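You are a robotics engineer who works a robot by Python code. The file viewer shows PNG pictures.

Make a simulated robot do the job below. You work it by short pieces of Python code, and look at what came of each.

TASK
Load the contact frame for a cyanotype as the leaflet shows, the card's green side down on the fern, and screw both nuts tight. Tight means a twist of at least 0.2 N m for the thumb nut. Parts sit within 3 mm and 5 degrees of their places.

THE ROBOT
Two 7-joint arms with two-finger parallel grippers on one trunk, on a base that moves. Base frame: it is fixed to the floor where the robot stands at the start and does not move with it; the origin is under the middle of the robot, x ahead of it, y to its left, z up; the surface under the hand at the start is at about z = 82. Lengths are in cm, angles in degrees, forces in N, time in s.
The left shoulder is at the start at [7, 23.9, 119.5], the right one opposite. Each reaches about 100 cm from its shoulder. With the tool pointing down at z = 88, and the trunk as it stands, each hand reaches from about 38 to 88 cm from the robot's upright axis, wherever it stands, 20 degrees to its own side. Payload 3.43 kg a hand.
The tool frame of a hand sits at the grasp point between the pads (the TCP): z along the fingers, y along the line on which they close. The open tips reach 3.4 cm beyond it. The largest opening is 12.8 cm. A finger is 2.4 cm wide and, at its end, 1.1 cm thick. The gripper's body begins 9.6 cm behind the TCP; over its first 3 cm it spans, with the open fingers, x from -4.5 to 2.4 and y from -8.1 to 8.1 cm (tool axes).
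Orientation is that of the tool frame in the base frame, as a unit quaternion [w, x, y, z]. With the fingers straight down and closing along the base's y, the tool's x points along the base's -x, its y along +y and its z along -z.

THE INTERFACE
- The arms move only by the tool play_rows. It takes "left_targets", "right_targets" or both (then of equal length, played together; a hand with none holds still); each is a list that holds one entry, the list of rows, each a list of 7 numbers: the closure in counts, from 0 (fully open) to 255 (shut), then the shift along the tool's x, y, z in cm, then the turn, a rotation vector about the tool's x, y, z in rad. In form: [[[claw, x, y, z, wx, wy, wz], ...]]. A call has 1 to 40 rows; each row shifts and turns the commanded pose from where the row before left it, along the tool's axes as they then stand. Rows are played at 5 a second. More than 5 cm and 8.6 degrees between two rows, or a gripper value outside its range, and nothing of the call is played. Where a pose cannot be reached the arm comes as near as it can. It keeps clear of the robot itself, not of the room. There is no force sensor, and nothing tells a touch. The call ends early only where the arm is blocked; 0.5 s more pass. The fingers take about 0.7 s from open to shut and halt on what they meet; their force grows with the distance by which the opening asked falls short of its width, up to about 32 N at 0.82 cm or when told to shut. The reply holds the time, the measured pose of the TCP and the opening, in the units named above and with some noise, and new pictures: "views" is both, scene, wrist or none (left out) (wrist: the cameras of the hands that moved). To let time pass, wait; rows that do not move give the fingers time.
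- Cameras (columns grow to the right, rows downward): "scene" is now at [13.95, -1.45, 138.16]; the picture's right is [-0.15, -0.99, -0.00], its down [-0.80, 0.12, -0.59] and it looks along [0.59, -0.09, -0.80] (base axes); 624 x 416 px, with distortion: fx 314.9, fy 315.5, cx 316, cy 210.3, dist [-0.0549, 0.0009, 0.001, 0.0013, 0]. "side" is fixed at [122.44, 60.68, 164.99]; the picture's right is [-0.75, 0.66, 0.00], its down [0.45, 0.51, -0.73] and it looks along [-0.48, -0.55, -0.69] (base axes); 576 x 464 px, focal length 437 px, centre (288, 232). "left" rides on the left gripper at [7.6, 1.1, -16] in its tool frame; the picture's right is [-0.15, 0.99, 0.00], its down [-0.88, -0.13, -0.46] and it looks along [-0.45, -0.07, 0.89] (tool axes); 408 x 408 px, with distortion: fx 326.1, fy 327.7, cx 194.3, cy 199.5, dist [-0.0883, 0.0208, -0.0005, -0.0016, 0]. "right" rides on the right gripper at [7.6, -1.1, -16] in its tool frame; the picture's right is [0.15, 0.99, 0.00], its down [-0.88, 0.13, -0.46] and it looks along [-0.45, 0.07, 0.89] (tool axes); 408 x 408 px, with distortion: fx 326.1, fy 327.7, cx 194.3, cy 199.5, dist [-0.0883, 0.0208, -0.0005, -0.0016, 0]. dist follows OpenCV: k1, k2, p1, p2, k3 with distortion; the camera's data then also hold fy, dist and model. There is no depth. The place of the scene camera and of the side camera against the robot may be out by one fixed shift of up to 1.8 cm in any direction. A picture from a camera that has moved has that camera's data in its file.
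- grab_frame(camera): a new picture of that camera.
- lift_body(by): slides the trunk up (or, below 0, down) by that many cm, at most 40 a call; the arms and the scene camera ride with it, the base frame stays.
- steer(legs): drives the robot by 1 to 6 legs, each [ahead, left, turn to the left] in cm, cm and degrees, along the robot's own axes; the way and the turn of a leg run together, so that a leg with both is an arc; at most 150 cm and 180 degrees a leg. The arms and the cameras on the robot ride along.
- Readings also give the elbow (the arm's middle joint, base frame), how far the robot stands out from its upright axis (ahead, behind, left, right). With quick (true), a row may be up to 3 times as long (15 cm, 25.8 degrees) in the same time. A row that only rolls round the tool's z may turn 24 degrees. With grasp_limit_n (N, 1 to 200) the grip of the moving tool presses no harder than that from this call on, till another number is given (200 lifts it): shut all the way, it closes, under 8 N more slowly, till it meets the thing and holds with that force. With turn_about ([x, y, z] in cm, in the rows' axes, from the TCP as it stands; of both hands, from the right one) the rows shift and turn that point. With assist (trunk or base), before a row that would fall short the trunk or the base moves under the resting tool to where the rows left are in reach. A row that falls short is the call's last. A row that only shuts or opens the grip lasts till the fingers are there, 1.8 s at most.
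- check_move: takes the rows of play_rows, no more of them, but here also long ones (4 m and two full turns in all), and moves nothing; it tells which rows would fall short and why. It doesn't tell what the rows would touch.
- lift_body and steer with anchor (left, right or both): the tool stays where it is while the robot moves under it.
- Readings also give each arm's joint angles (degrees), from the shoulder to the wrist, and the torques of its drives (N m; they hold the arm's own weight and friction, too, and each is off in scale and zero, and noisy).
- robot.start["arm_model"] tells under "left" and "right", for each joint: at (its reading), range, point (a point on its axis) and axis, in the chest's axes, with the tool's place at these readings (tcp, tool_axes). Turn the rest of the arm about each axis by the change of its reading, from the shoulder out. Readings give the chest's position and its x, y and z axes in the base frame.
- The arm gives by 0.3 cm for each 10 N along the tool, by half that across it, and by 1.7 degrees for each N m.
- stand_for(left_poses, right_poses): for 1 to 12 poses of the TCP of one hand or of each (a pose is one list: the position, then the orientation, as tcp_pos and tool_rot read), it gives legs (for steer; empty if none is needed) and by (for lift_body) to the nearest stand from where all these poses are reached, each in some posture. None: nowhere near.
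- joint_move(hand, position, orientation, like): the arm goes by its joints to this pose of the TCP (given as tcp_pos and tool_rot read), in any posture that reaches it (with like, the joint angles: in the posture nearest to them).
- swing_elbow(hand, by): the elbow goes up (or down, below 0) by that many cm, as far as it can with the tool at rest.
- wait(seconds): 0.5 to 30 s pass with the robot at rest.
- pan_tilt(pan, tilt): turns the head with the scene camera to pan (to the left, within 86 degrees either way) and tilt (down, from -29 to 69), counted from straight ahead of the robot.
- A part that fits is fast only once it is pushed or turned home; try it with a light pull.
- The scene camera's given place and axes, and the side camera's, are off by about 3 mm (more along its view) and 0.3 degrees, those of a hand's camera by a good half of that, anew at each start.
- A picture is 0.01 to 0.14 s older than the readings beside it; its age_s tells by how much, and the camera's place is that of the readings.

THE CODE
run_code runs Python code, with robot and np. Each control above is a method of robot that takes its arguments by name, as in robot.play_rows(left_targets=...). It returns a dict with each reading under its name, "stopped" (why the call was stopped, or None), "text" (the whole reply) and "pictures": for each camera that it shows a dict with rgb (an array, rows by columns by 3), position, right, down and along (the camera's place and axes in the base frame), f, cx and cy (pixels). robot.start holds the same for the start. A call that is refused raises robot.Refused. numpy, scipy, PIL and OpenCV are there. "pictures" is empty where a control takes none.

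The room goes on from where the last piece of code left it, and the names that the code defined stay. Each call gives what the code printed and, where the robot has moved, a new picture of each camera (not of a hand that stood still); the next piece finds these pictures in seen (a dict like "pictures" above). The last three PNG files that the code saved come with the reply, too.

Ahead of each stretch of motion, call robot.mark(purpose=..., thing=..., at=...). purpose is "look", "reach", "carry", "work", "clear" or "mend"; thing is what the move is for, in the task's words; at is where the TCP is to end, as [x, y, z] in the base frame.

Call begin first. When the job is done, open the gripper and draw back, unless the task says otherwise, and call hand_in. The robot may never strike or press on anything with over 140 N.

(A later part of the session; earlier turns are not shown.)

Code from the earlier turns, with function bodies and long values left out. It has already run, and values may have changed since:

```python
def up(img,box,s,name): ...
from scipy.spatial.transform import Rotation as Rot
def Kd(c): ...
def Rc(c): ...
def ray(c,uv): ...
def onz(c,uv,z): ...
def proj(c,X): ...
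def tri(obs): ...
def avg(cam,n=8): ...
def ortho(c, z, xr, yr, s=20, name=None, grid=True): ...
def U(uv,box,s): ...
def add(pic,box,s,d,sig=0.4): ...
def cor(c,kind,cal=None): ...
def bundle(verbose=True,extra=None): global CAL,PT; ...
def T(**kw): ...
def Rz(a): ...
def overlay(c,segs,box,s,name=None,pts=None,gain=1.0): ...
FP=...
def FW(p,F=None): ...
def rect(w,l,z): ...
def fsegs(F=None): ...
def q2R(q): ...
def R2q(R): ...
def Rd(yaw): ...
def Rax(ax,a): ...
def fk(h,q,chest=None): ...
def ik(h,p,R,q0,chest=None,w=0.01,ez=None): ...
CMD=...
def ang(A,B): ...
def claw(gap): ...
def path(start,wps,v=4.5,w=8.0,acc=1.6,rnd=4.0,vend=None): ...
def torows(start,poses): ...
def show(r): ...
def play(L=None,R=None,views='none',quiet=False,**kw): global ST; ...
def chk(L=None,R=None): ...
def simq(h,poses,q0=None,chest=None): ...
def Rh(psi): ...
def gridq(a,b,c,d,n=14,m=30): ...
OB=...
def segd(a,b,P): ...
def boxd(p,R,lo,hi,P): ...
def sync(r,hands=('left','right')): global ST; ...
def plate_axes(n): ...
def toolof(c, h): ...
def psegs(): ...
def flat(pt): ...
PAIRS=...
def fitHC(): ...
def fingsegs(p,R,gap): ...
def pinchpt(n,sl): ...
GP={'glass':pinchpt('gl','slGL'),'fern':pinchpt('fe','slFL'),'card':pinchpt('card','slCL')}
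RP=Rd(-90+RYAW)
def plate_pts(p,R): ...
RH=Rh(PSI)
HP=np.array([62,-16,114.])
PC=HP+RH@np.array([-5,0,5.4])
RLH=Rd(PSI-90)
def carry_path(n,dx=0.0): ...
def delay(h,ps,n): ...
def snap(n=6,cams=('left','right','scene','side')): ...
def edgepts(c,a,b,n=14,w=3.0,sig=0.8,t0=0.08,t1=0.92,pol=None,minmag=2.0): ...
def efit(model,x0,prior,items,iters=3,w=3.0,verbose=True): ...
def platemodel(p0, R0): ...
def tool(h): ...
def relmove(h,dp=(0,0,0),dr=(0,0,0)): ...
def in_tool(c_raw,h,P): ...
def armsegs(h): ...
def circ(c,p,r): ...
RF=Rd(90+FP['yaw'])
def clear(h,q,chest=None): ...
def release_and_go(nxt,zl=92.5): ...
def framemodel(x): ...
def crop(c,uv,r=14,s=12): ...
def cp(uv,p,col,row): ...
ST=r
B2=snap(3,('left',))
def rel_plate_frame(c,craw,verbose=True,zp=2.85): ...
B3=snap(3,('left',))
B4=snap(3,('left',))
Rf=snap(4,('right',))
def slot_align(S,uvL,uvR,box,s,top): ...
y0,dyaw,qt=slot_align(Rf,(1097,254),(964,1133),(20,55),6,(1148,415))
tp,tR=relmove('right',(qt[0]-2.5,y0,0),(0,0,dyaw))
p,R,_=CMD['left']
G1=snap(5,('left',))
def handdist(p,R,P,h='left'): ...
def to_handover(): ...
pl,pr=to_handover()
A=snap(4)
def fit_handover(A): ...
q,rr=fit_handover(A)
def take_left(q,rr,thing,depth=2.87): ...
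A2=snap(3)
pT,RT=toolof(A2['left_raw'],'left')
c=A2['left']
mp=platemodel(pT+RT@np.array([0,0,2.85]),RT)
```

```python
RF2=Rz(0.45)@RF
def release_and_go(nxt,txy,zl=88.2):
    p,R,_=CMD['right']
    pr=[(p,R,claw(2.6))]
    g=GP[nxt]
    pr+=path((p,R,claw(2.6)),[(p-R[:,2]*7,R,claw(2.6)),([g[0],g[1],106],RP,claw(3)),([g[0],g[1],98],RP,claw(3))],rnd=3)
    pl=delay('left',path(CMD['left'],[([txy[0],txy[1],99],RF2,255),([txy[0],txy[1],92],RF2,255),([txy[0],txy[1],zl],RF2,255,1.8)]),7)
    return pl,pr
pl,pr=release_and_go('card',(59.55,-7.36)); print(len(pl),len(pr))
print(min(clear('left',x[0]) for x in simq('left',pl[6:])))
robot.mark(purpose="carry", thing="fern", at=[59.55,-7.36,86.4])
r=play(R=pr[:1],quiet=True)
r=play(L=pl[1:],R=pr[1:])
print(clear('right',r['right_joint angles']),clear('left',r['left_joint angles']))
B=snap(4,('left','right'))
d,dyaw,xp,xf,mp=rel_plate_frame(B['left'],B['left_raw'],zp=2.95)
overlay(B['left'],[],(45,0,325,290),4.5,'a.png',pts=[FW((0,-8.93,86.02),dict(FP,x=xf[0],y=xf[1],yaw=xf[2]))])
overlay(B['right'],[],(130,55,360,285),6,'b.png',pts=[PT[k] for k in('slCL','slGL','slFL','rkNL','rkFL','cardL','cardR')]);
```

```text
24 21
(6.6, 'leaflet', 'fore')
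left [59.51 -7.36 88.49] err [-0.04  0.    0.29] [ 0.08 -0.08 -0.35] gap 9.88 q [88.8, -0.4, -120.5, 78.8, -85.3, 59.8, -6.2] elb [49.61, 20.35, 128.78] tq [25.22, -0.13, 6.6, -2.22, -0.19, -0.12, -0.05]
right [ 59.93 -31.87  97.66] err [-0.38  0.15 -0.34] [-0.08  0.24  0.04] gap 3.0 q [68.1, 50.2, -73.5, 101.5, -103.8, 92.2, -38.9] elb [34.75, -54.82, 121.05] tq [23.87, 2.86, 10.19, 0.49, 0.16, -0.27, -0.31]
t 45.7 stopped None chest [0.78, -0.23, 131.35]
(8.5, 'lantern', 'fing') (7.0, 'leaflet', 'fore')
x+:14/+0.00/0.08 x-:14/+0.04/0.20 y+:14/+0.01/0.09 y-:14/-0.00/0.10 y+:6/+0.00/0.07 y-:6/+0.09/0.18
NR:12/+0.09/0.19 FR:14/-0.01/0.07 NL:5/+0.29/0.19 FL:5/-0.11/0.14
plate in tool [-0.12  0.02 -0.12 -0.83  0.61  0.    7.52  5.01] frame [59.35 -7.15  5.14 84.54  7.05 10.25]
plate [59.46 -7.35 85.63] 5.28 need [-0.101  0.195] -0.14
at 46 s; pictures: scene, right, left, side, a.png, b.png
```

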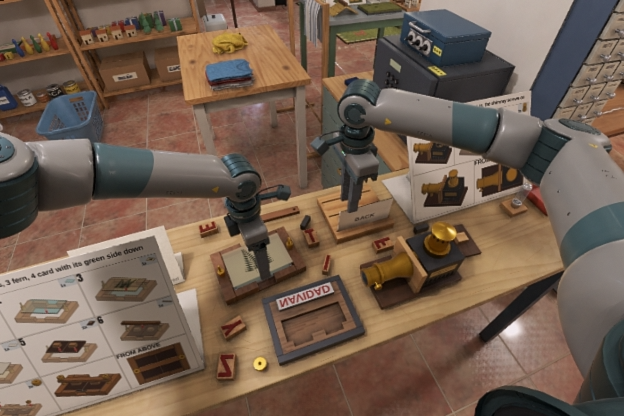

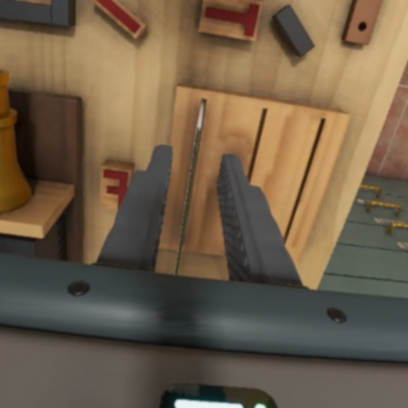

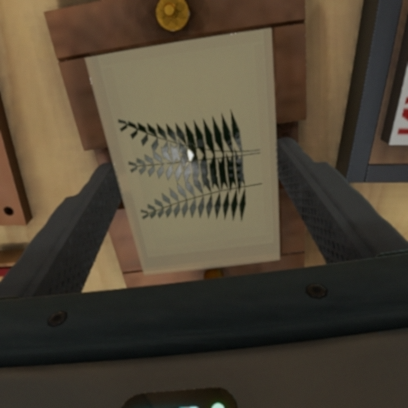

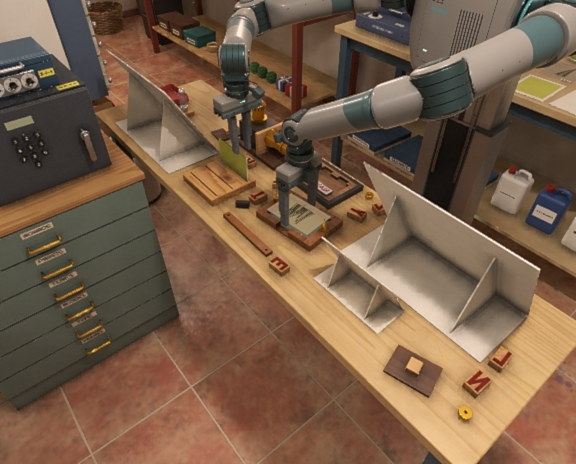

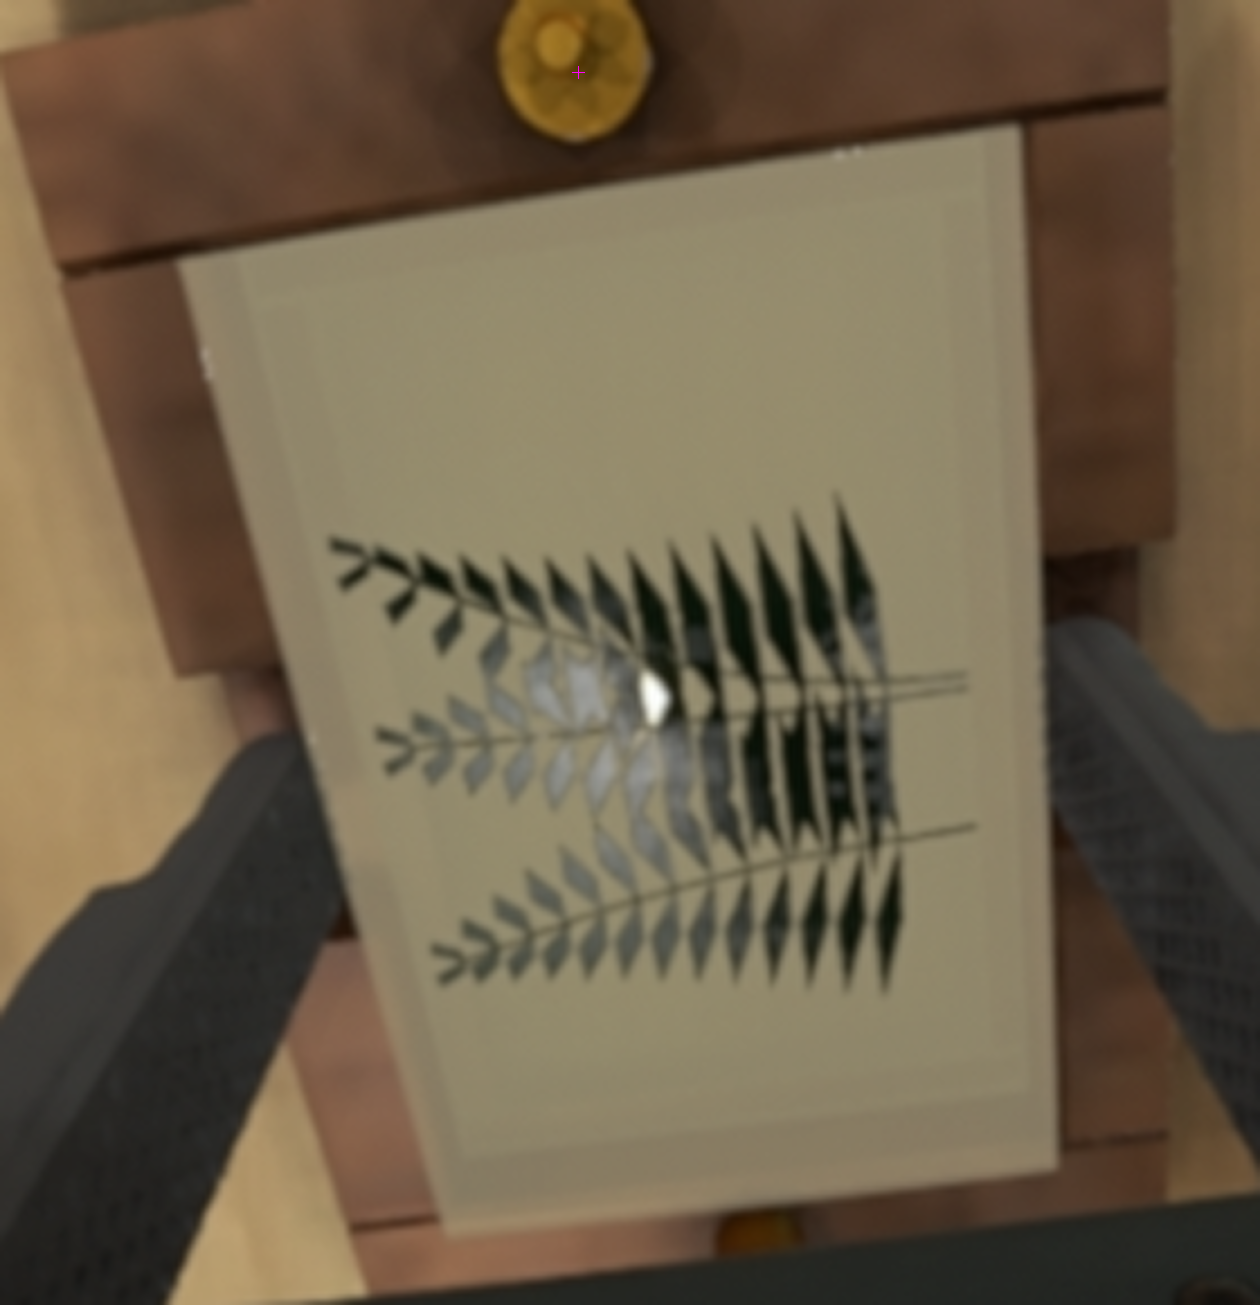

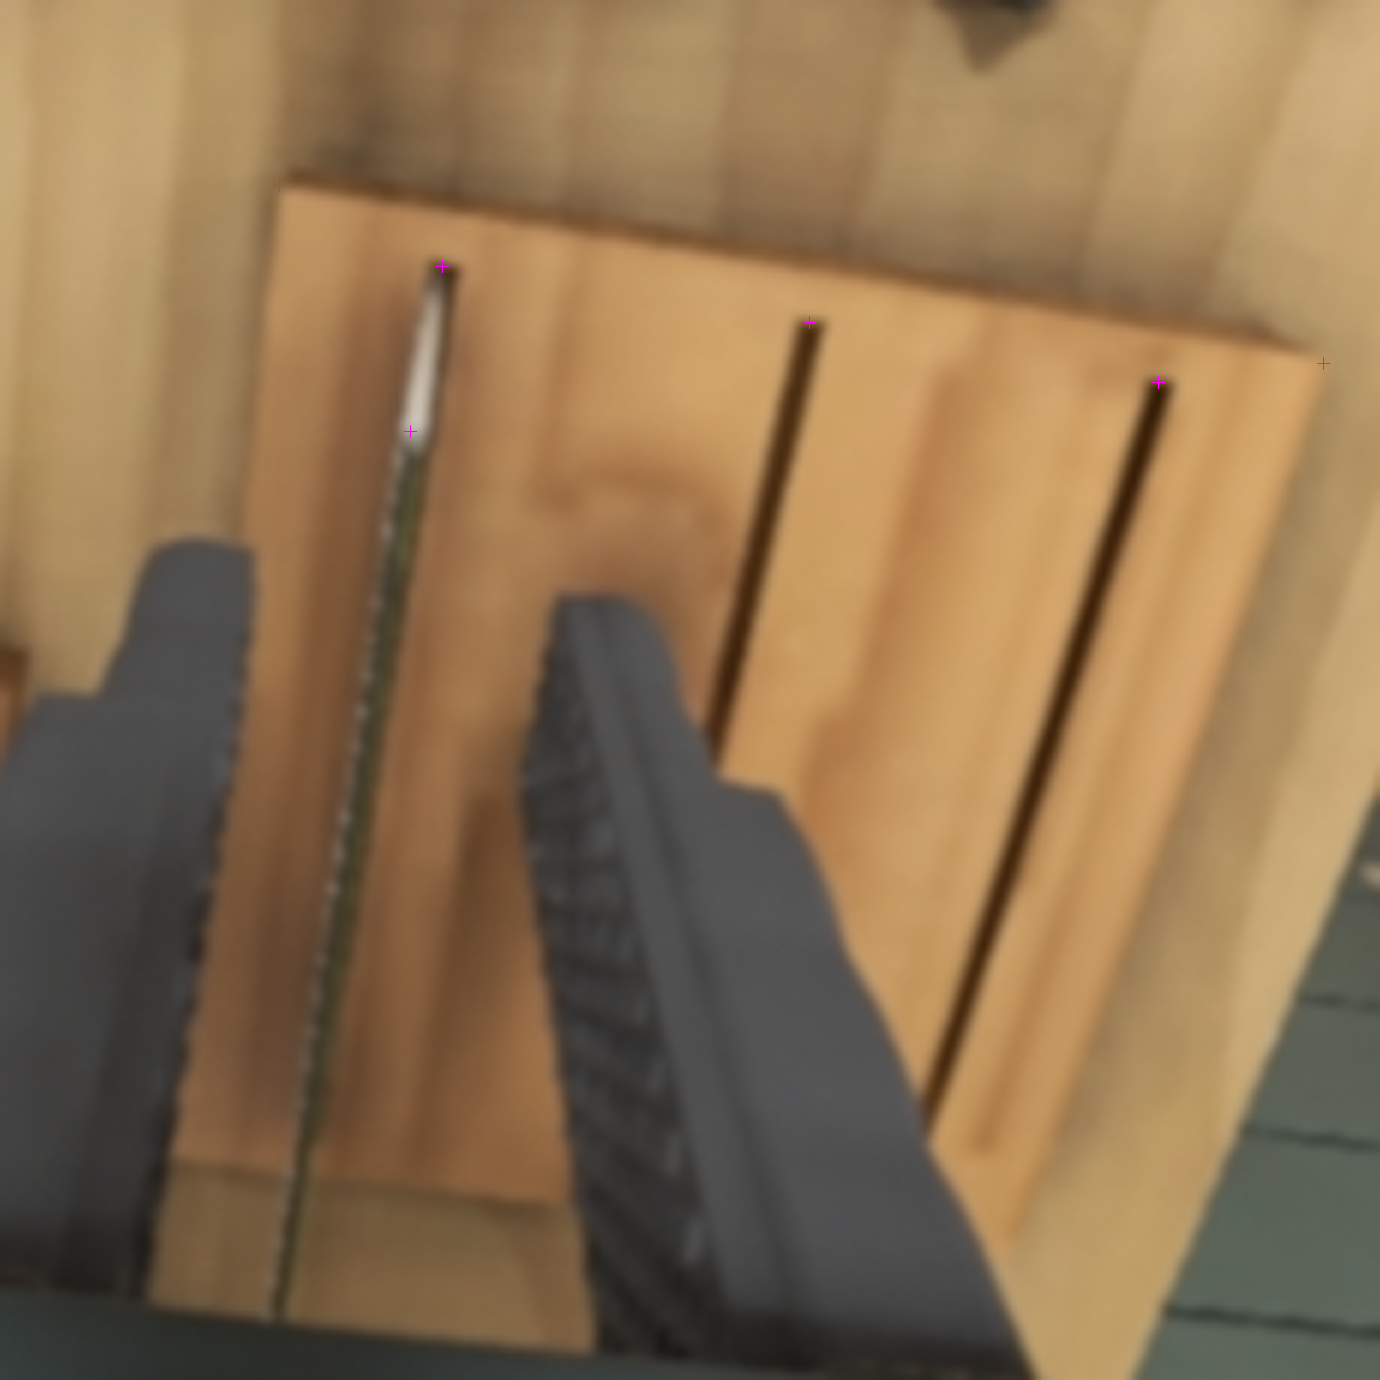

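```python
def framemodel2(x):
    d=framemodel(x); F=dict(FP,x=x[0],y=x[1],yaw=x[2]); r=x[6]; z=x[3]+1.59
    for nm,sy in(('cR',-1),('cL',1)):
        for i in range(12):
            a=np.radians(30*i); cc=np.array([r*np.cos(a),sy*8.93+r*np.sin(a),z]); t=np.array([-np.sin(a),np.cos(a),0])*0.08
            d[nm+str(i)]=(FW(cc-t,F),FW(cc+t,F))
    return d
def fit_frame(c,verbose=True,collars=('cR',),extra=None):
    items=[(c,'NR',{}),(c,'FR',{}),(c,'NL',dict(t1=.45,n=6)),(c,'FL',dict(t1=.45,n=6))]+[(c,k+str(i),dict(n=2,w=3.5,minmag=5)) for k in collars for i in range(12)]+(extra or [])
    return efit(framemodel2,[FP['x'],FP['y'],FP['yaw'],84.5,7.04,10.25,0.9],[.5,.5,1,.15,.01,.01,.1],items,verbose=verbose,iters=4)
for S in(B2,B3,B4,B): print(fit_frame(S['left'],False).round(3))
def rel_plate_frame(c,craw,verbose=False,zp=2.85):
    pT,RT=toolof(craw,'left')
    mp=platemodel(pT+RT@np.array([0,0,zp]),RT)
    xp=efit(mp,[0,0,0,0,0,0,7.52,5.01],[.5,.3,.3,.5,1,1,.01,.01],[(c,'x+',{}),(c,'x-',{}),(c,'y+',dict(t0=.6)),(c,'y-',dict(t0=.6)),(c,'y+',dict(t1=.3,n=6)),(c,'y-',dict(t1=.25,n=6))],w=4,verbose=verbose)
    xf=fit_frame(c,verbose)
    Pp=pT+RT@(np.array([0,0,zp])+xp[:3]); Rpl=RT@Rot.from_rotvec(np.radians(xp[3:6])).as_matrix(); yw=np.degrees(np.arctan2(Rpl[0,0],-Rpl[1,0]))
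    print('plate in tool',xp.round(2),'frame',xf.round(2)); print('plate',Pp.round(2),round(yw,2),'need',(xf[:2]-Pp[:2]).round(3),round(xf[2]-yw,2),'above rim',round(Pp[2]-xf[3],2))
    return xf[:2]-Pp[:2],xf[2]-yw,xp,xf,mp
rel_plate_frame(B4['left'],B4['left_raw'])
d,dyaw,xp,xf,mp=rel_plate_frame(B['left'],B['left_raw'],zp=2.95)
tp=CMD['left'][0]+np.r_[d,0]; tR=Rz(dyaw)@CMD['left'][1]
if np.abs(d).max()<0.25:
    r=play(L=path(CMD['left'],[([tp[0],tp[1],87.6],tR,255,0.6),([tp[0],tp[1],86.25],tR,255,0.5)]))
    B5=snap(3,('left',))
    rel_plate_frame(B5['left'],B5['left_raw'],zp=2.95)
    up(B5['left']['rgb'],(45,0,325,290),4,'a.png')
```

```text
[59.309 -7.19   5.314 84.458  7.039 10.25   0.817]
[59.398 -7.252  5.494 84.593  7.041 10.25   0.824]
[59.428 -7.272  5.325 84.643  7.041 10.25   0.817]
[59.366 -7.293  5.179 84.563  7.041 10.25   0.82 ]
plate in tool [ 0.02  0.03 -0.06 -0.03  0.13  0.33  7.52  5.01] frame [59.43 -7.27  5.33 84.64  7.04 10.25  0.82]
plate [59.5  -7.25 83.79] 5.29 need [-0.072 -0.024] 0.04 above rim -0.85
plate in tool [-0.12  0.02 -0.12 -0.83  0.61  0.    7.52  5.01] frame [59.37 -7.29  5.18 84.56  7.04 10.25  0.82]
plate [59.46 -7.35 85.63] 5.28 need [-0.089  0.053] -0.1 above rim 1.06
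left [59.48 -7.35 86.56] err [ 0.02 -0.04  0.31] [ 0.02 -0.49 -0.01] gap 9.88 q [87.1, -0.9, -121.3, 77.5, -86.7, 58.7, -6.1] elb [49.99, 20.57, 127.57] tq [22.58, -0.25, 5.73, -2.81, 0.04, -0.05, -0.02]
right [ 60.01 -31.79  97.83] err [-0.3   0.23 -0.17] [0.   0.16 0.04] gap 3.0 q [68.1, 50.2, -73.5, 101.5, -103.8, 92.2, -38.9] elb [34.75, -54.82, 121.05] tq [22.7, 2.2, 9.92, -0.17, 0.08, -0.37, -0.4]
t 46.9 stopped None chest [0.4, -0.18, 131.43]
plate in tool [-0.11  0.03 -0.14 -0.31  0.44  0.04  7.52  5.01] frame [59.43 -7.16  5.43 84.57  7.04 10.25  0.82]
plate [59.45 -7.15 83.81] 5.47 need [-0.016 -0.008] -0.04 above rim -0.76
at 47 s; pictures: scene, left, side, a.png
```

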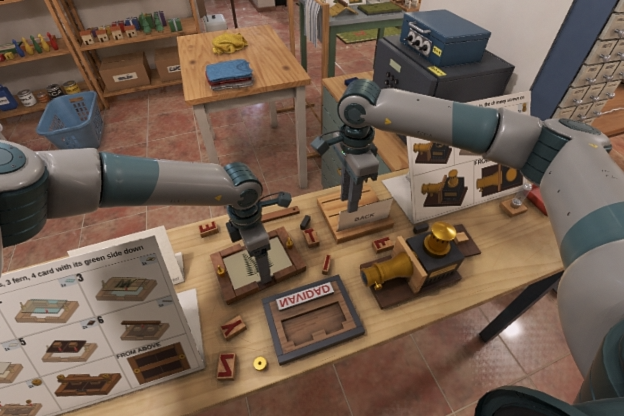

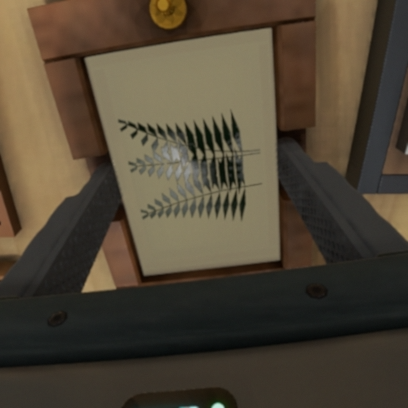

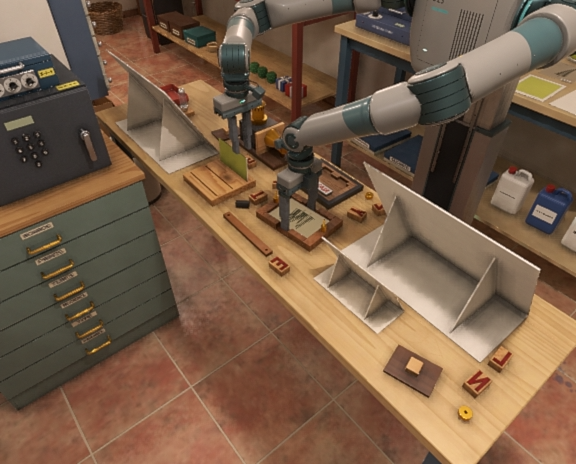

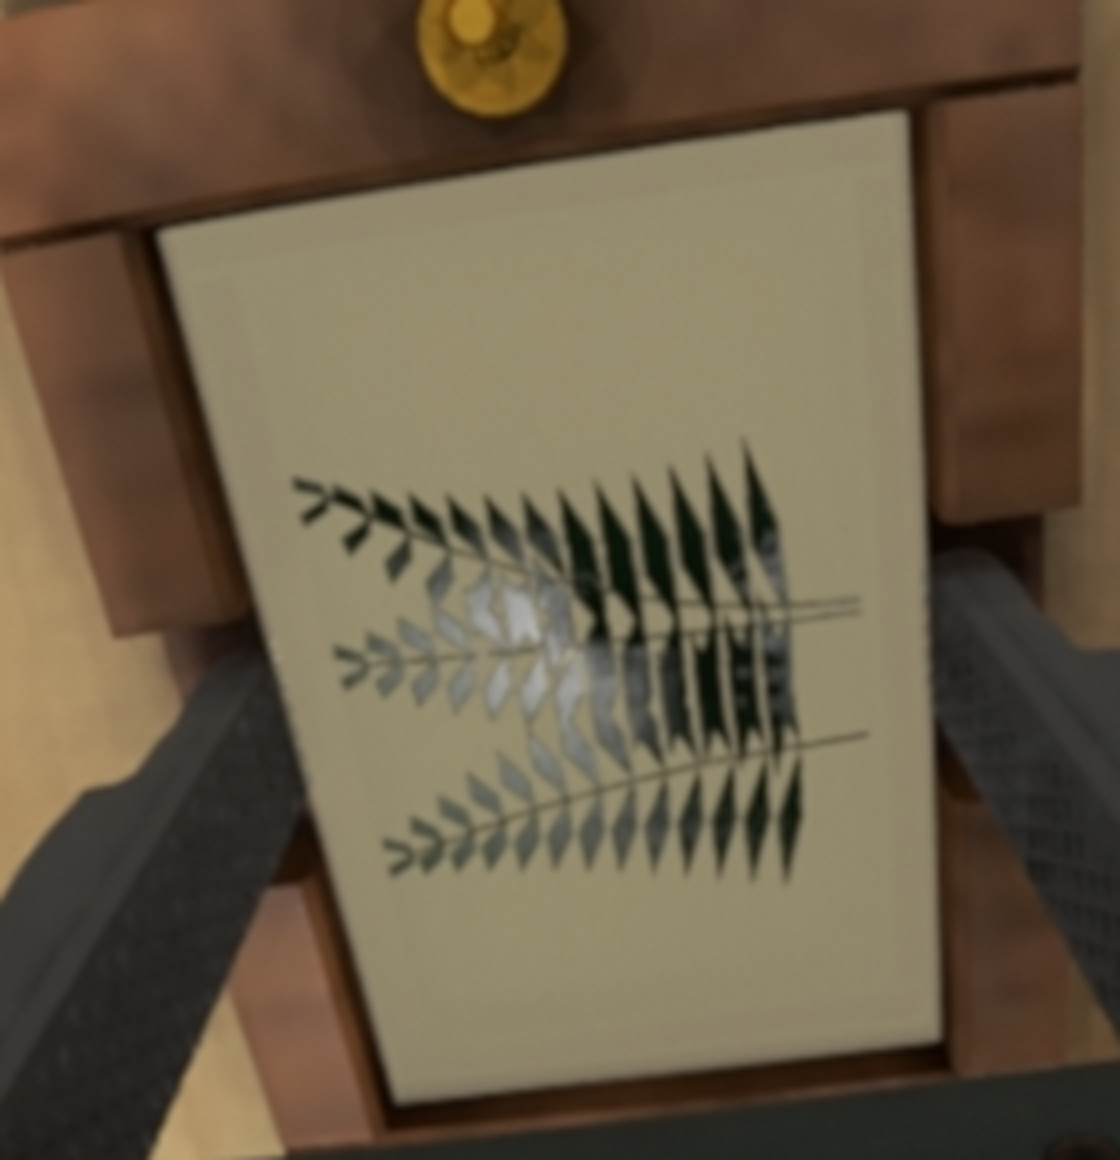

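```python
yf,dyaw,_=slot_align(B,(1160,383),(930,1120),(130,55),6,(414,435))
c=B['right']; pT,RT=toolof(B['right_raw'],'right')
qa=(onz(c,U((445,266),(130,55),6),84.3)-pT)@RT; qt=(onz(c,U((414,433),(130,55),6),92.55)-pT)@RT; print(qa,qt)
y0=qa[1]-np.tan(np.radians(dyaw))*qa[0]
tp,tR=relmove('right',(qt[0]-2.5,y0,0),(0,0,dyaw)); tp[2]=93.15; print(tp)
robot.mark(purpose="clear", thing="fern", at=[FP['x'],FP['y'],95])
p,R,_=CMD['left']
r=play(L=[(p,R,claw(11.0))],quiet=True)
robot.mark(purpose="reach", thing="card", at=tp.tolist())
pl=path(CMD['left'],[(p+[0,0,3],R,claw(11.0),1.5),(p+[0,0,8],R,claw(12),3)])
pr=path(CMD['right'],[(tp,tR,claw(2.2),2.0)])
r=play(L=pl,R=pr,quiet=True)
r=play(R=[(tp,tR,255)])
```

```text
slot in tool [ 2.53 11.44 13.39] [-10.97  11.51  13.41] y0 11.45 yaw -0.33 top corner [ 2.11 -0.08  5.18]
[ 2.54311785  0.42039844 13.42786274] [ 2.13523903 -0.08703714  5.17998486]
[ 60.72980432 -32.39807954  93.15      ]
left [59.45 -7.22 94.59] err [-0.01  0.09  0.34] [-0.15 -0.17 -0.09] gap 12.01 q [93.9, 1.5, -117.2, 83.4, -82.9, 63.3, -5.2] elb [50.08, 22.25, 132.93] tq [25.27, 1.34, 7.7, -2.77, -0.06, -0.1, 0.06]
right [ 60.43 -32.43  93.1 ] err [-0.3  -0.03 -0.05] [-0.08  0.08  0.04] gap 0.14 q [64.5, 49.5, -74.8, 98.1, -106.9, 87.7, -41.6] elb [34.65, -54.24, 119.29] tq [22.77, 2.9, 10.32, 0.05, 0.0, -0.49, -0.41]
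t 51.0 stopped None chest [0.64, -0.21, 131.46]
at 51 s; pictures: scene, right, left, side
```

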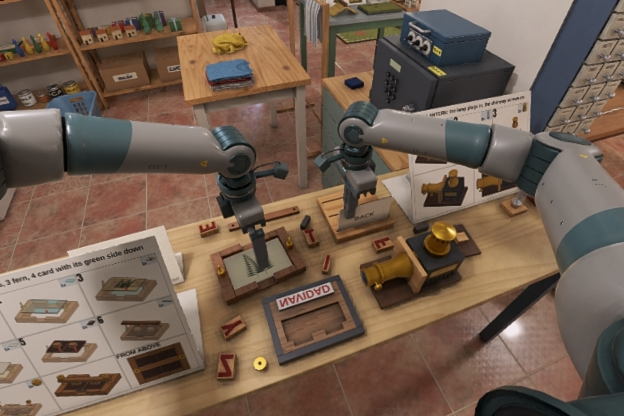

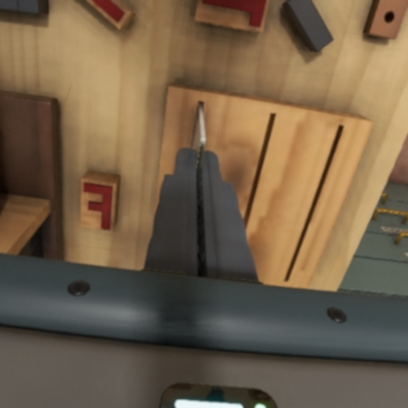

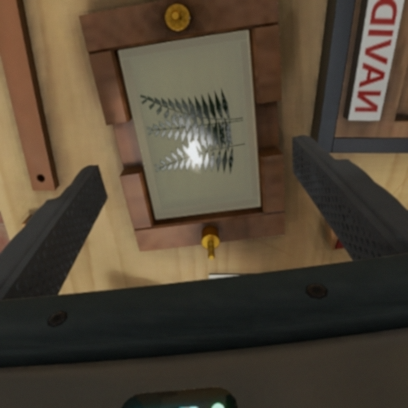

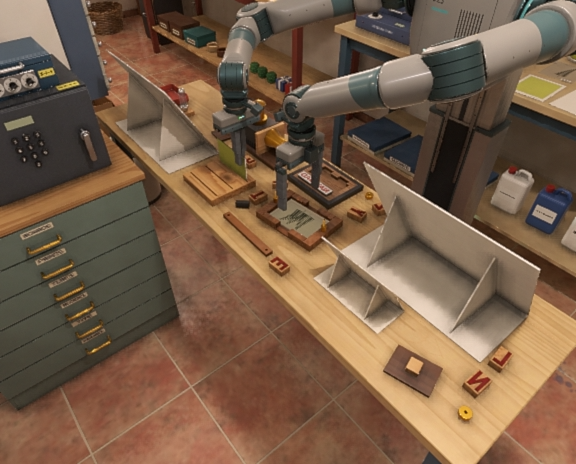

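```python
G2=snap(5,('left',)); PAIRS['left'].append((G2['left_raw'],ST))
def handpts(p,R,h,gap=12.8):
    sy=1.1 if h=='left' else -1.1; P=[]
    def box(lo,hi,n=(3,5,4)):
        return [(x,y,z) for x in np.linspace(lo[0],hi[0],n[0]) for y in np.linspace(lo[1],hi[1],n[1]) for z in np.linspace(lo[2],hi[2],n[2])]
    P=box((-4.5,-8.1,-15.5),(2.6,8.1,-9.6),(4,9,4))+box((-4,-4,-28),(4,4,-15.5))+box((4,sy-2,-18.5),(9.7,sy+2,-14.5))
    for s in(1,-1): P+=box((-1.2,s*gap/2,-9.6),(1.2,s*(gap/2+1.7),3.4),(2,2,8))
    return p+np.array(P)@R.T
from scipy.spatial import cKDTree
def hh(a,b): return round(float(cKDTree(handpts(a[0],a[1],'left',12.8*(1-a[2]/255))).query(handpts(b[0],b[1],'right',12.8*(1-b[2]/255)))[0].min()),1)
pl,pr=to_handover()
pl2=pl+[pl[-1]]*(len(pr)-len(pl))
hd=[hh(a,b) for a,b in zip(pl2,pr)]; print(hd)
ld=min(cKDTree(OB['lantern']).query(plate_pts(b[0],b[1]))[0].min() for b in pr); print('lantern',ld)
if min(hd[:-3])>2.5 and ld>2.5:
    robot.mark(purpose="carry", thing="card", at=HP.tolist())
    r=play(L=pl,R=pr)
    A=snap(4); q,rr=fit_handover(A)
```

```text
[np.float64(19.6), np.float64(19.5), np.float64(19.8), np.float64(19.0), np.float64(17.2), np.float64(15.1), np.float64(13.2), np.float64(10.7), np.float64(8.6), np.float64(7.2), np.float64(7.0), np.float64(6.8), np.float64(7.0), np.float64(6.9), np.float64(6.5), np.float64(5.7), np.float64(5.1), np.float64(4.5), np.float64(3.8), np.float64(3.2), np.float64(2.8), np.float64(2.6)]
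(11.0, 'leaflet', 'body')
[5.4, 5.3, 5.0, 4.8, 5.3, 6.0, 6.3, 5.2, 6.1, 7.4, 6.8, 6.6, 6.0, 5.5, 4.8, 4.3, 3.4, 2.9, 2.8, 2.8, 2.9, 2.9]
lantern 9.442746909427191
left [ 55.9  -11.36 120.11] err [-0.09  0.19  0.11] [-0.32 -0.26  0.1 ] gap 12.71 q [109.8, 1.6, -97.1, 86.0, -70.2, 84.8, -87.6] elb [47.58, 21.69, 145.86] tq [23.66, 3.22, 8.86, -4.41, 0.0, -0.01, 0.02]
right [ 61.95 -15.93 113.91] err [-0.05  0.07 -0.09] [-0.07 -0.09  0.14] gap 0.13 q [51.5, 43.1, -50.4, 80.5, -30.4, 73.8, 5.3] elb [34.11, -51.5, 112.73] tq [24.01, 5.96, 9.89, 2.62, 1.33, -0.44, -0.3]
t 55.9 stopped None chest [0.66, -0.36, 131.6]
y+:14/+0.02/0.14 x-:14/+0.01/0.07 y-:12/+0.00/0.10 x+:14/+0.01/0.07
fit [-0.27  0.1  -0.21 -0.09 -0.17 -0.09  7.52  5.02] in left tool [-0.51 -0.12  6.11] [-0.2  -0.2  -0.17] kinematic dz 6.21
at 56 s; pictures: scene, right, left, side, a.png, b.png
```

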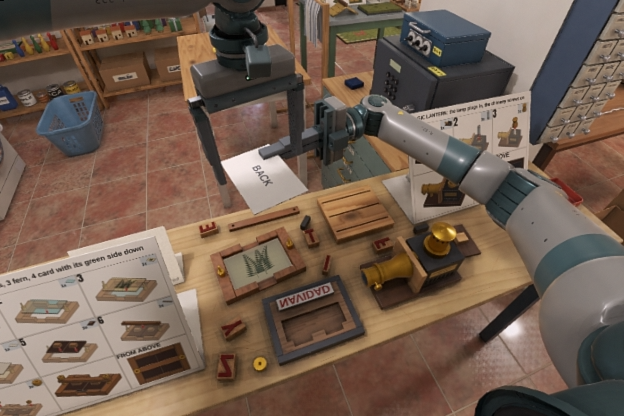

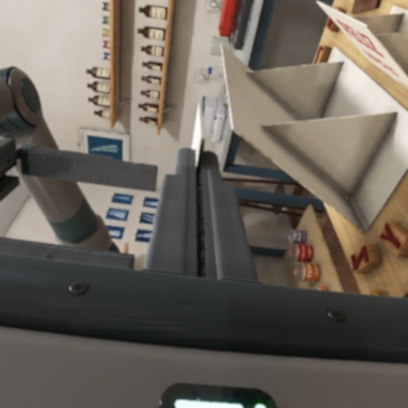

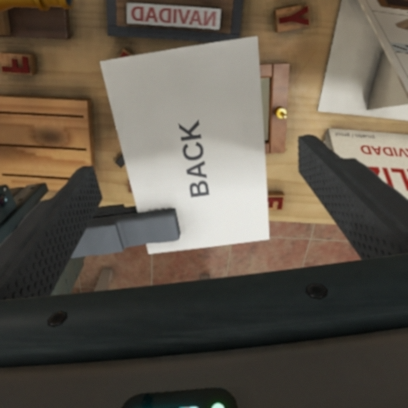

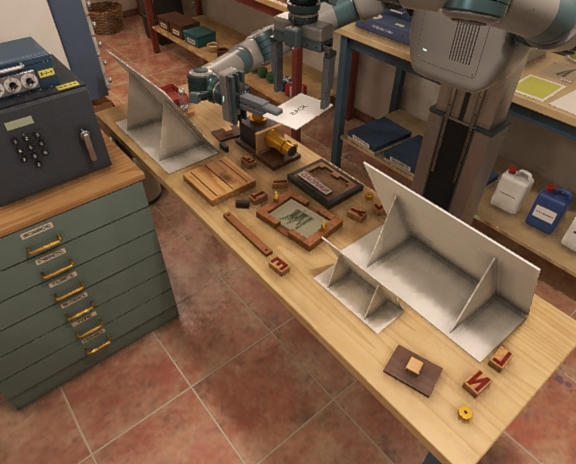

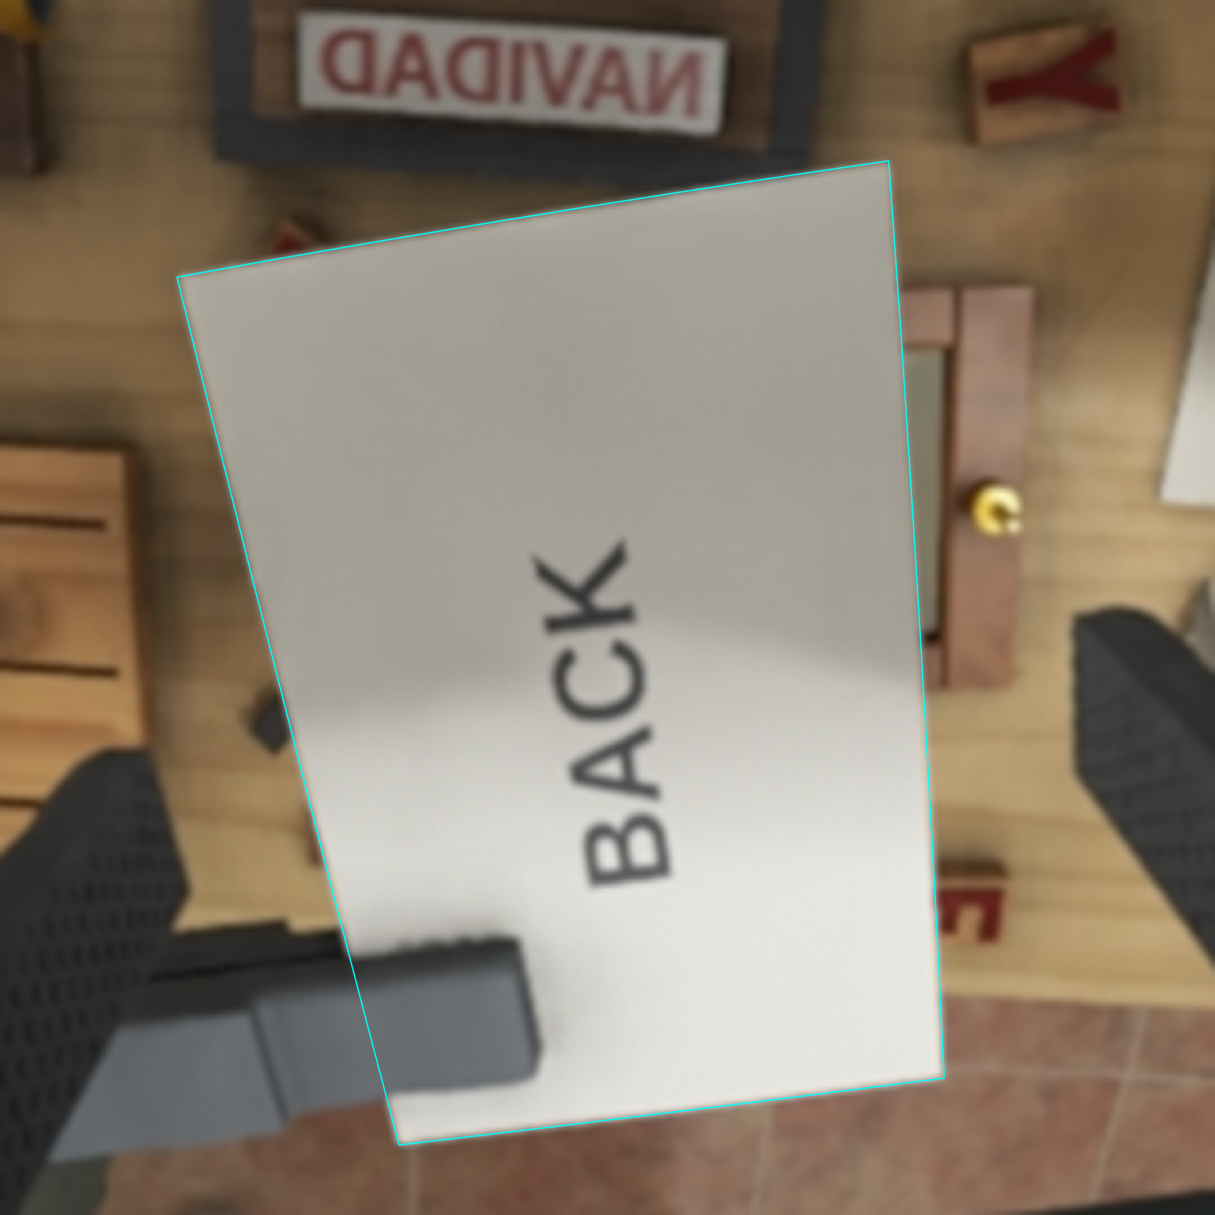

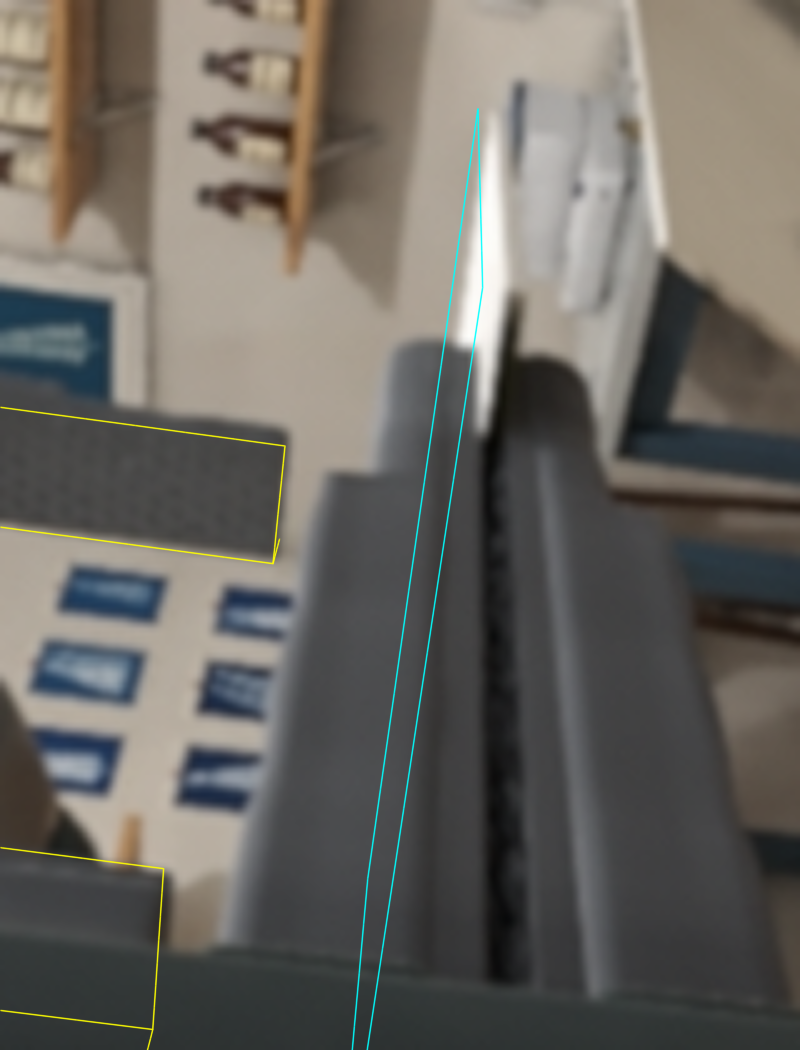

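```python
r=take_left(q,rr,'card',depth=2.72)
A2=snap(3)
pT,RT=toolof(A2['left_raw'],'left'); c=A2['left']; mp=platemodel(pT+RT@np.array([0,0,2.8]),RT)
print(efit(mp,[0,0,0,0,0,0,7.52,5.01],[.5,.3,.3,.5,1,1,.01,.01],[(c,'x+',{}),(c,'x-',dict(t0=.45)),(c,'y+',dict(t0=.6)),(c,'y-',dict(t0=.6)),(c,'y+',dict(t1=.3,n=6))],w=4).round(2))
up(A2['side']['rgb'],(235,60,345,140),8,'a.png')
def backsegs(x,y,yaw,z=82.03,t=0.6,kh=1.7):
    W=lambda *p: Rz(yaw)@np.array(p,float)+[x,y,z]
    return [(W(*a),W(*b)) for a,b in rect(4.97,3.72,t)+rect(1.3,1.5,t+kh)]
overlay(A2['scene'],backsegs(46.3,-59.2,-9),(420,205,500,275),12,'b.png',gain=1.4)
overlay(A2['side'],backsegs(46.3,-59.2,-9),(200,110,260,155),16,'c.png',gain=1.4)
print(np.round(OB['lantern'].max(0),1))
```

```text
left [ 56.39 -11.39 116.63] err [-0.12  0.19  0.02] [-0.1  -0.12 -0.07] gap 9.91 q [107.0, 1.3, -98.8, 86.2, -72.7, 82.9, -87.4] elb [48.46, 21.72, 143.64] tq [24.84, 3.69, 8.18, -3.59, -0.03, 0.14, 0.16]
right [ 61.93 -15.91 113.93] err [-0.07  0.09 -0.07] [ 0.09 -0.15  0.06] gap 0.13 q [51.5, 43.1, -50.4, 80.6, -30.3, 73.7, 5.3] elb [34.11, -51.5, 112.73] tq [23.94, 6.26, 9.72, 2.44, 1.2, -0.5, -0.35]
t 57.6 stopped None chest [0.67, -0.37, 131.6]
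x+:14/-0.02/0.10 x-:14/+0.00/0.07 y+:13/+0.09/0.24 y-:8/-0.11/0.22 y+:6/-0.12/0.19
[-0.02  0.03 -0.14 -0.09 -0.2  -0.11  7.52  5.01]
[ 46.5 -39.   98.5]
at 58 s; pictures: scene, left, side, a.png, b.png, c.png
```

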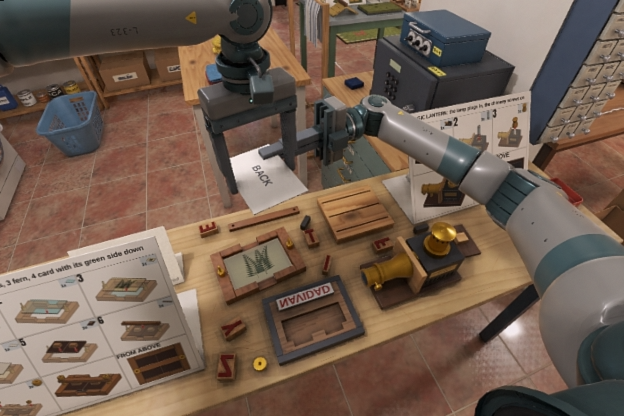

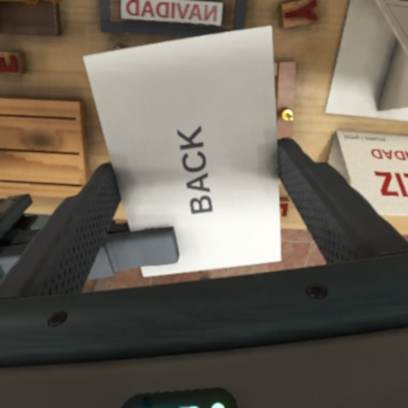

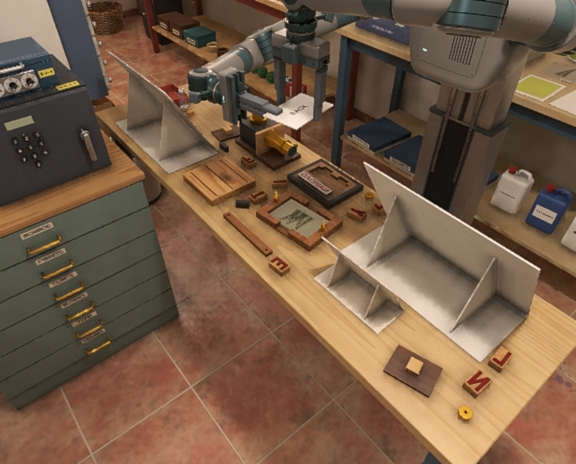

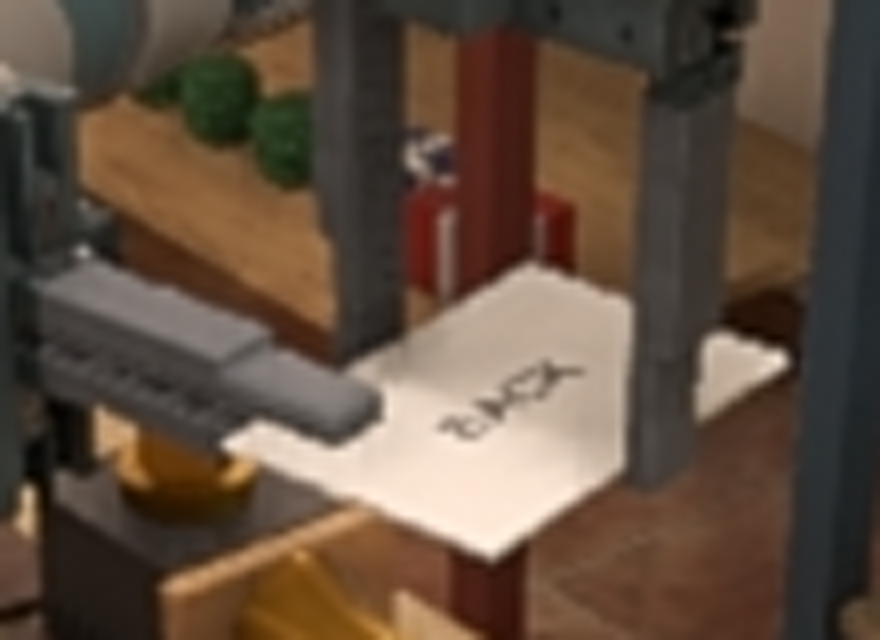

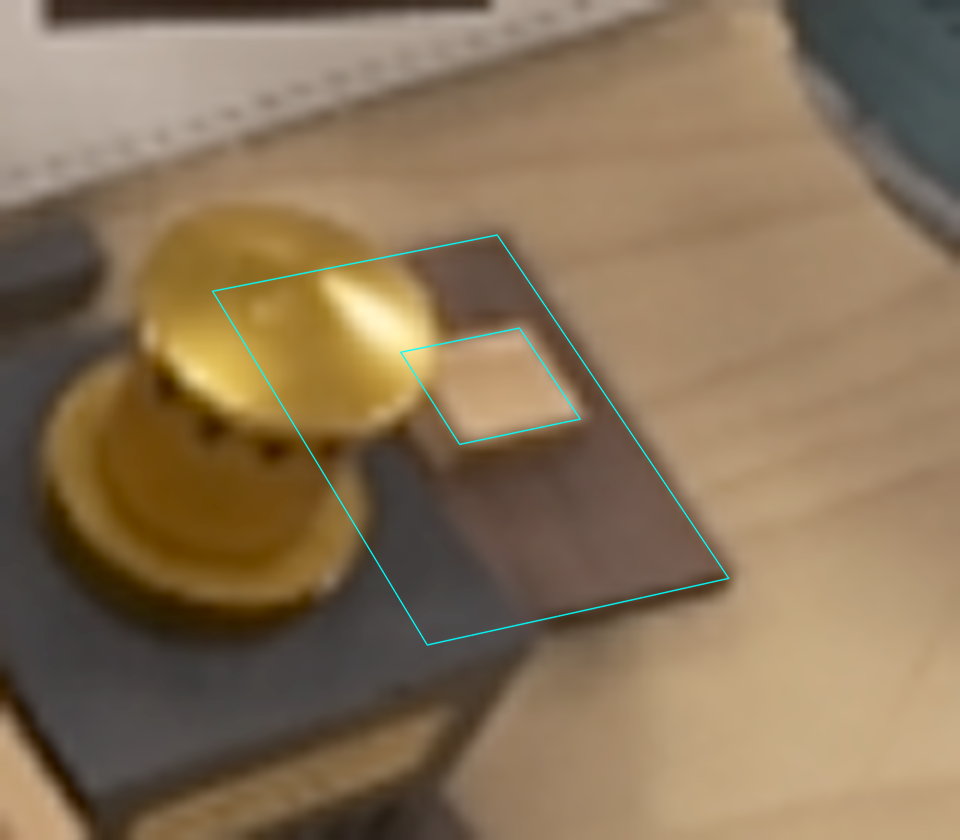

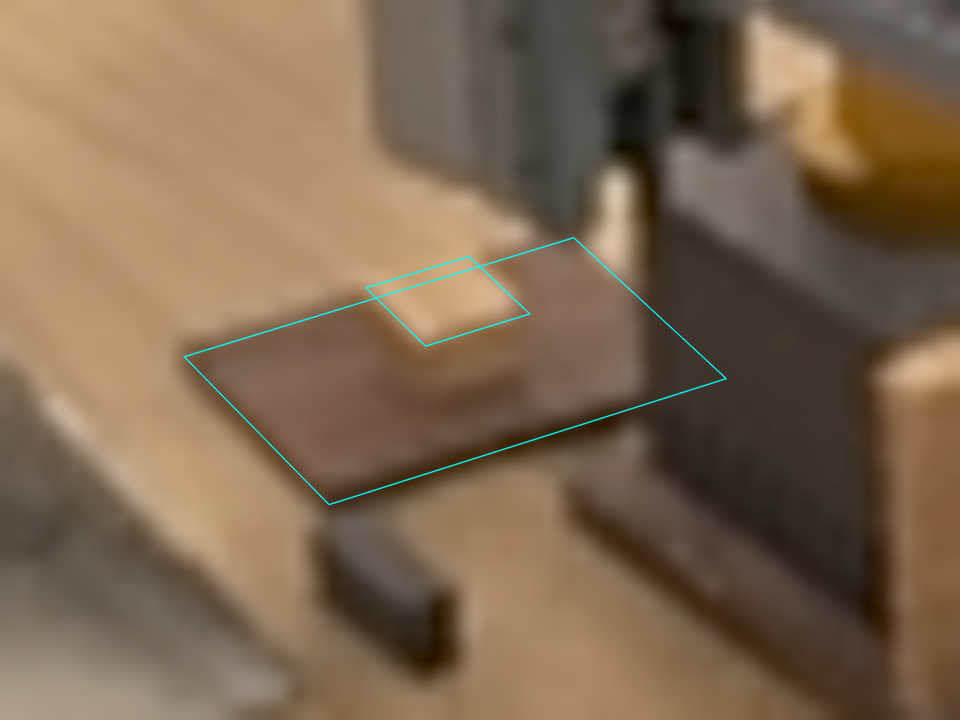

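```python
p,R,_=CMD['right']
RB1=Rd(-99)
pr=[(p,R,claw(2.6))]+path((p,R,claw(2.6)),[(p-R[:,2]*7,R,claw(2.6)),([46.3,-59.25,106],RB1,claw(5)),([46.3,-59.25,91],RB1,claw(5))],rnd=3)
txy=(59.47,-7.22)
pl=delay('left',path(CMD['left'],[([txy[0],txy[1],99],RF2,255),([txy[0],txy[1],92],RF2,255),([txy[0],txy[1],88.1],RF2,255,1.8)]),7)
o=simq('right',pr); cl=[clear('right',x[0]) for x in o]; print(len(pl),len(pr),cl, o[-1][0].round(0), o[-1][2][3].round(0))
rc=chk(L=pl,R=pr)
if min(cl)[0]>1.5 and 'every row' in rc['text']:
    robot.mark(purpose="carry", thing="card", at=[txy[0],txy[1],86.5])
    r=play(R=pr[:1],quiet=True)
    r=play(L=pl[1:],R=pr[1:])
    print(clear('right',r['right_joint angles']),clear('left',r['left_joint angles']))
    B=snap(4,('left','right'))
    d,dyaw,xp,xf,mp=rel_plate_frame(B['left'],B['left_raw'],zp=2.75)
    overlay(B['right'],backsegs(46.3,-59.25,-9),(90,0,330,260),5,'b.png');
```

```text
24 23 [(9.0, 'leaflet2', 'wrist'), (8.1, 'leaflet2', 'wrist'), (6.0, 'leaflet2', 'wrist'), (3.5, 'leaflet2', 'wrist'), (3.6, 'leaflet2', 'wrist'), (4.9, 'leaflet2', 'wrist'), (5.5, 'leaflet2', 'body'), (4.6, 'leaflet2', 'body'), (5.1, 'leaflet2', 'body'), (5.9, 'leaflet2', 'body'), (6.7, 'leaflet2', 'body'), (7.7, 'leaflet2', 'body'), (8.8, 'leaflet2', 'fing'), (8.3, 'lantern', 'fing'), (7.7, 'lantern', 'fing'), (7.2, 'lantern', 'fing'), (7.5, 'lantern', 'fing'), (9.0, 'lantern', 'fing'), (9.0, 'lantern', 'fing'), (6.8, 'lantern', 'fing'), (5.6, 'leaflet2', 'fing'), (4.4, 'leaflet2', 'fing'), (4.0, 'leaflet2', 'fing')] [  45.   81.  -65.   99. -100.   72.  -63.] [ 15. -66. 126.]
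every row is in reach
left [59.5  -7.3  88.18] err [ 0.03 -0.08  0.08] [ 0.01 -0.16  0.05] gap 9.91 q [88.3, -0.3, -120.7, 78.7, -85.8, 59.4, -5.7] elb [49.81, 20.78, 128.55] tq [26.84, 1.53, 7.13, -2.49, -0.01, -0.13, -0.04]
right [ 46.08 -59.    91.01] err [-0.22  0.25  0.01] [0.09 0.07 0.24] gap 4.94 q [47.3, 81.4, -68.0, 99.8, -99.8, 70.9, -62.4] elb [14.89, -66.12, 126.24] tq [12.88, 13.93, 10.13, -1.18, 0.24, -0.18, -0.37]
t 64.8 stopped None chest [0.55, -0.31, 131.86]
(4.5, 'leaflet2', 'fing') (7.0, 'leaflet', 'fore')
plate in tool [-0.01  0.03 -0.14 -0.22 -0.   -0.11  7.52  5.01] frame [59.31 -7.25  5.43 84.75  7.04 10.25  0.82]
plate [59.21 -7.33 85.79] 5.98 need [0.096 0.075] -0.55 above rim 1.04
at 65 s; pictures: scene, right, left, side, b.png
```

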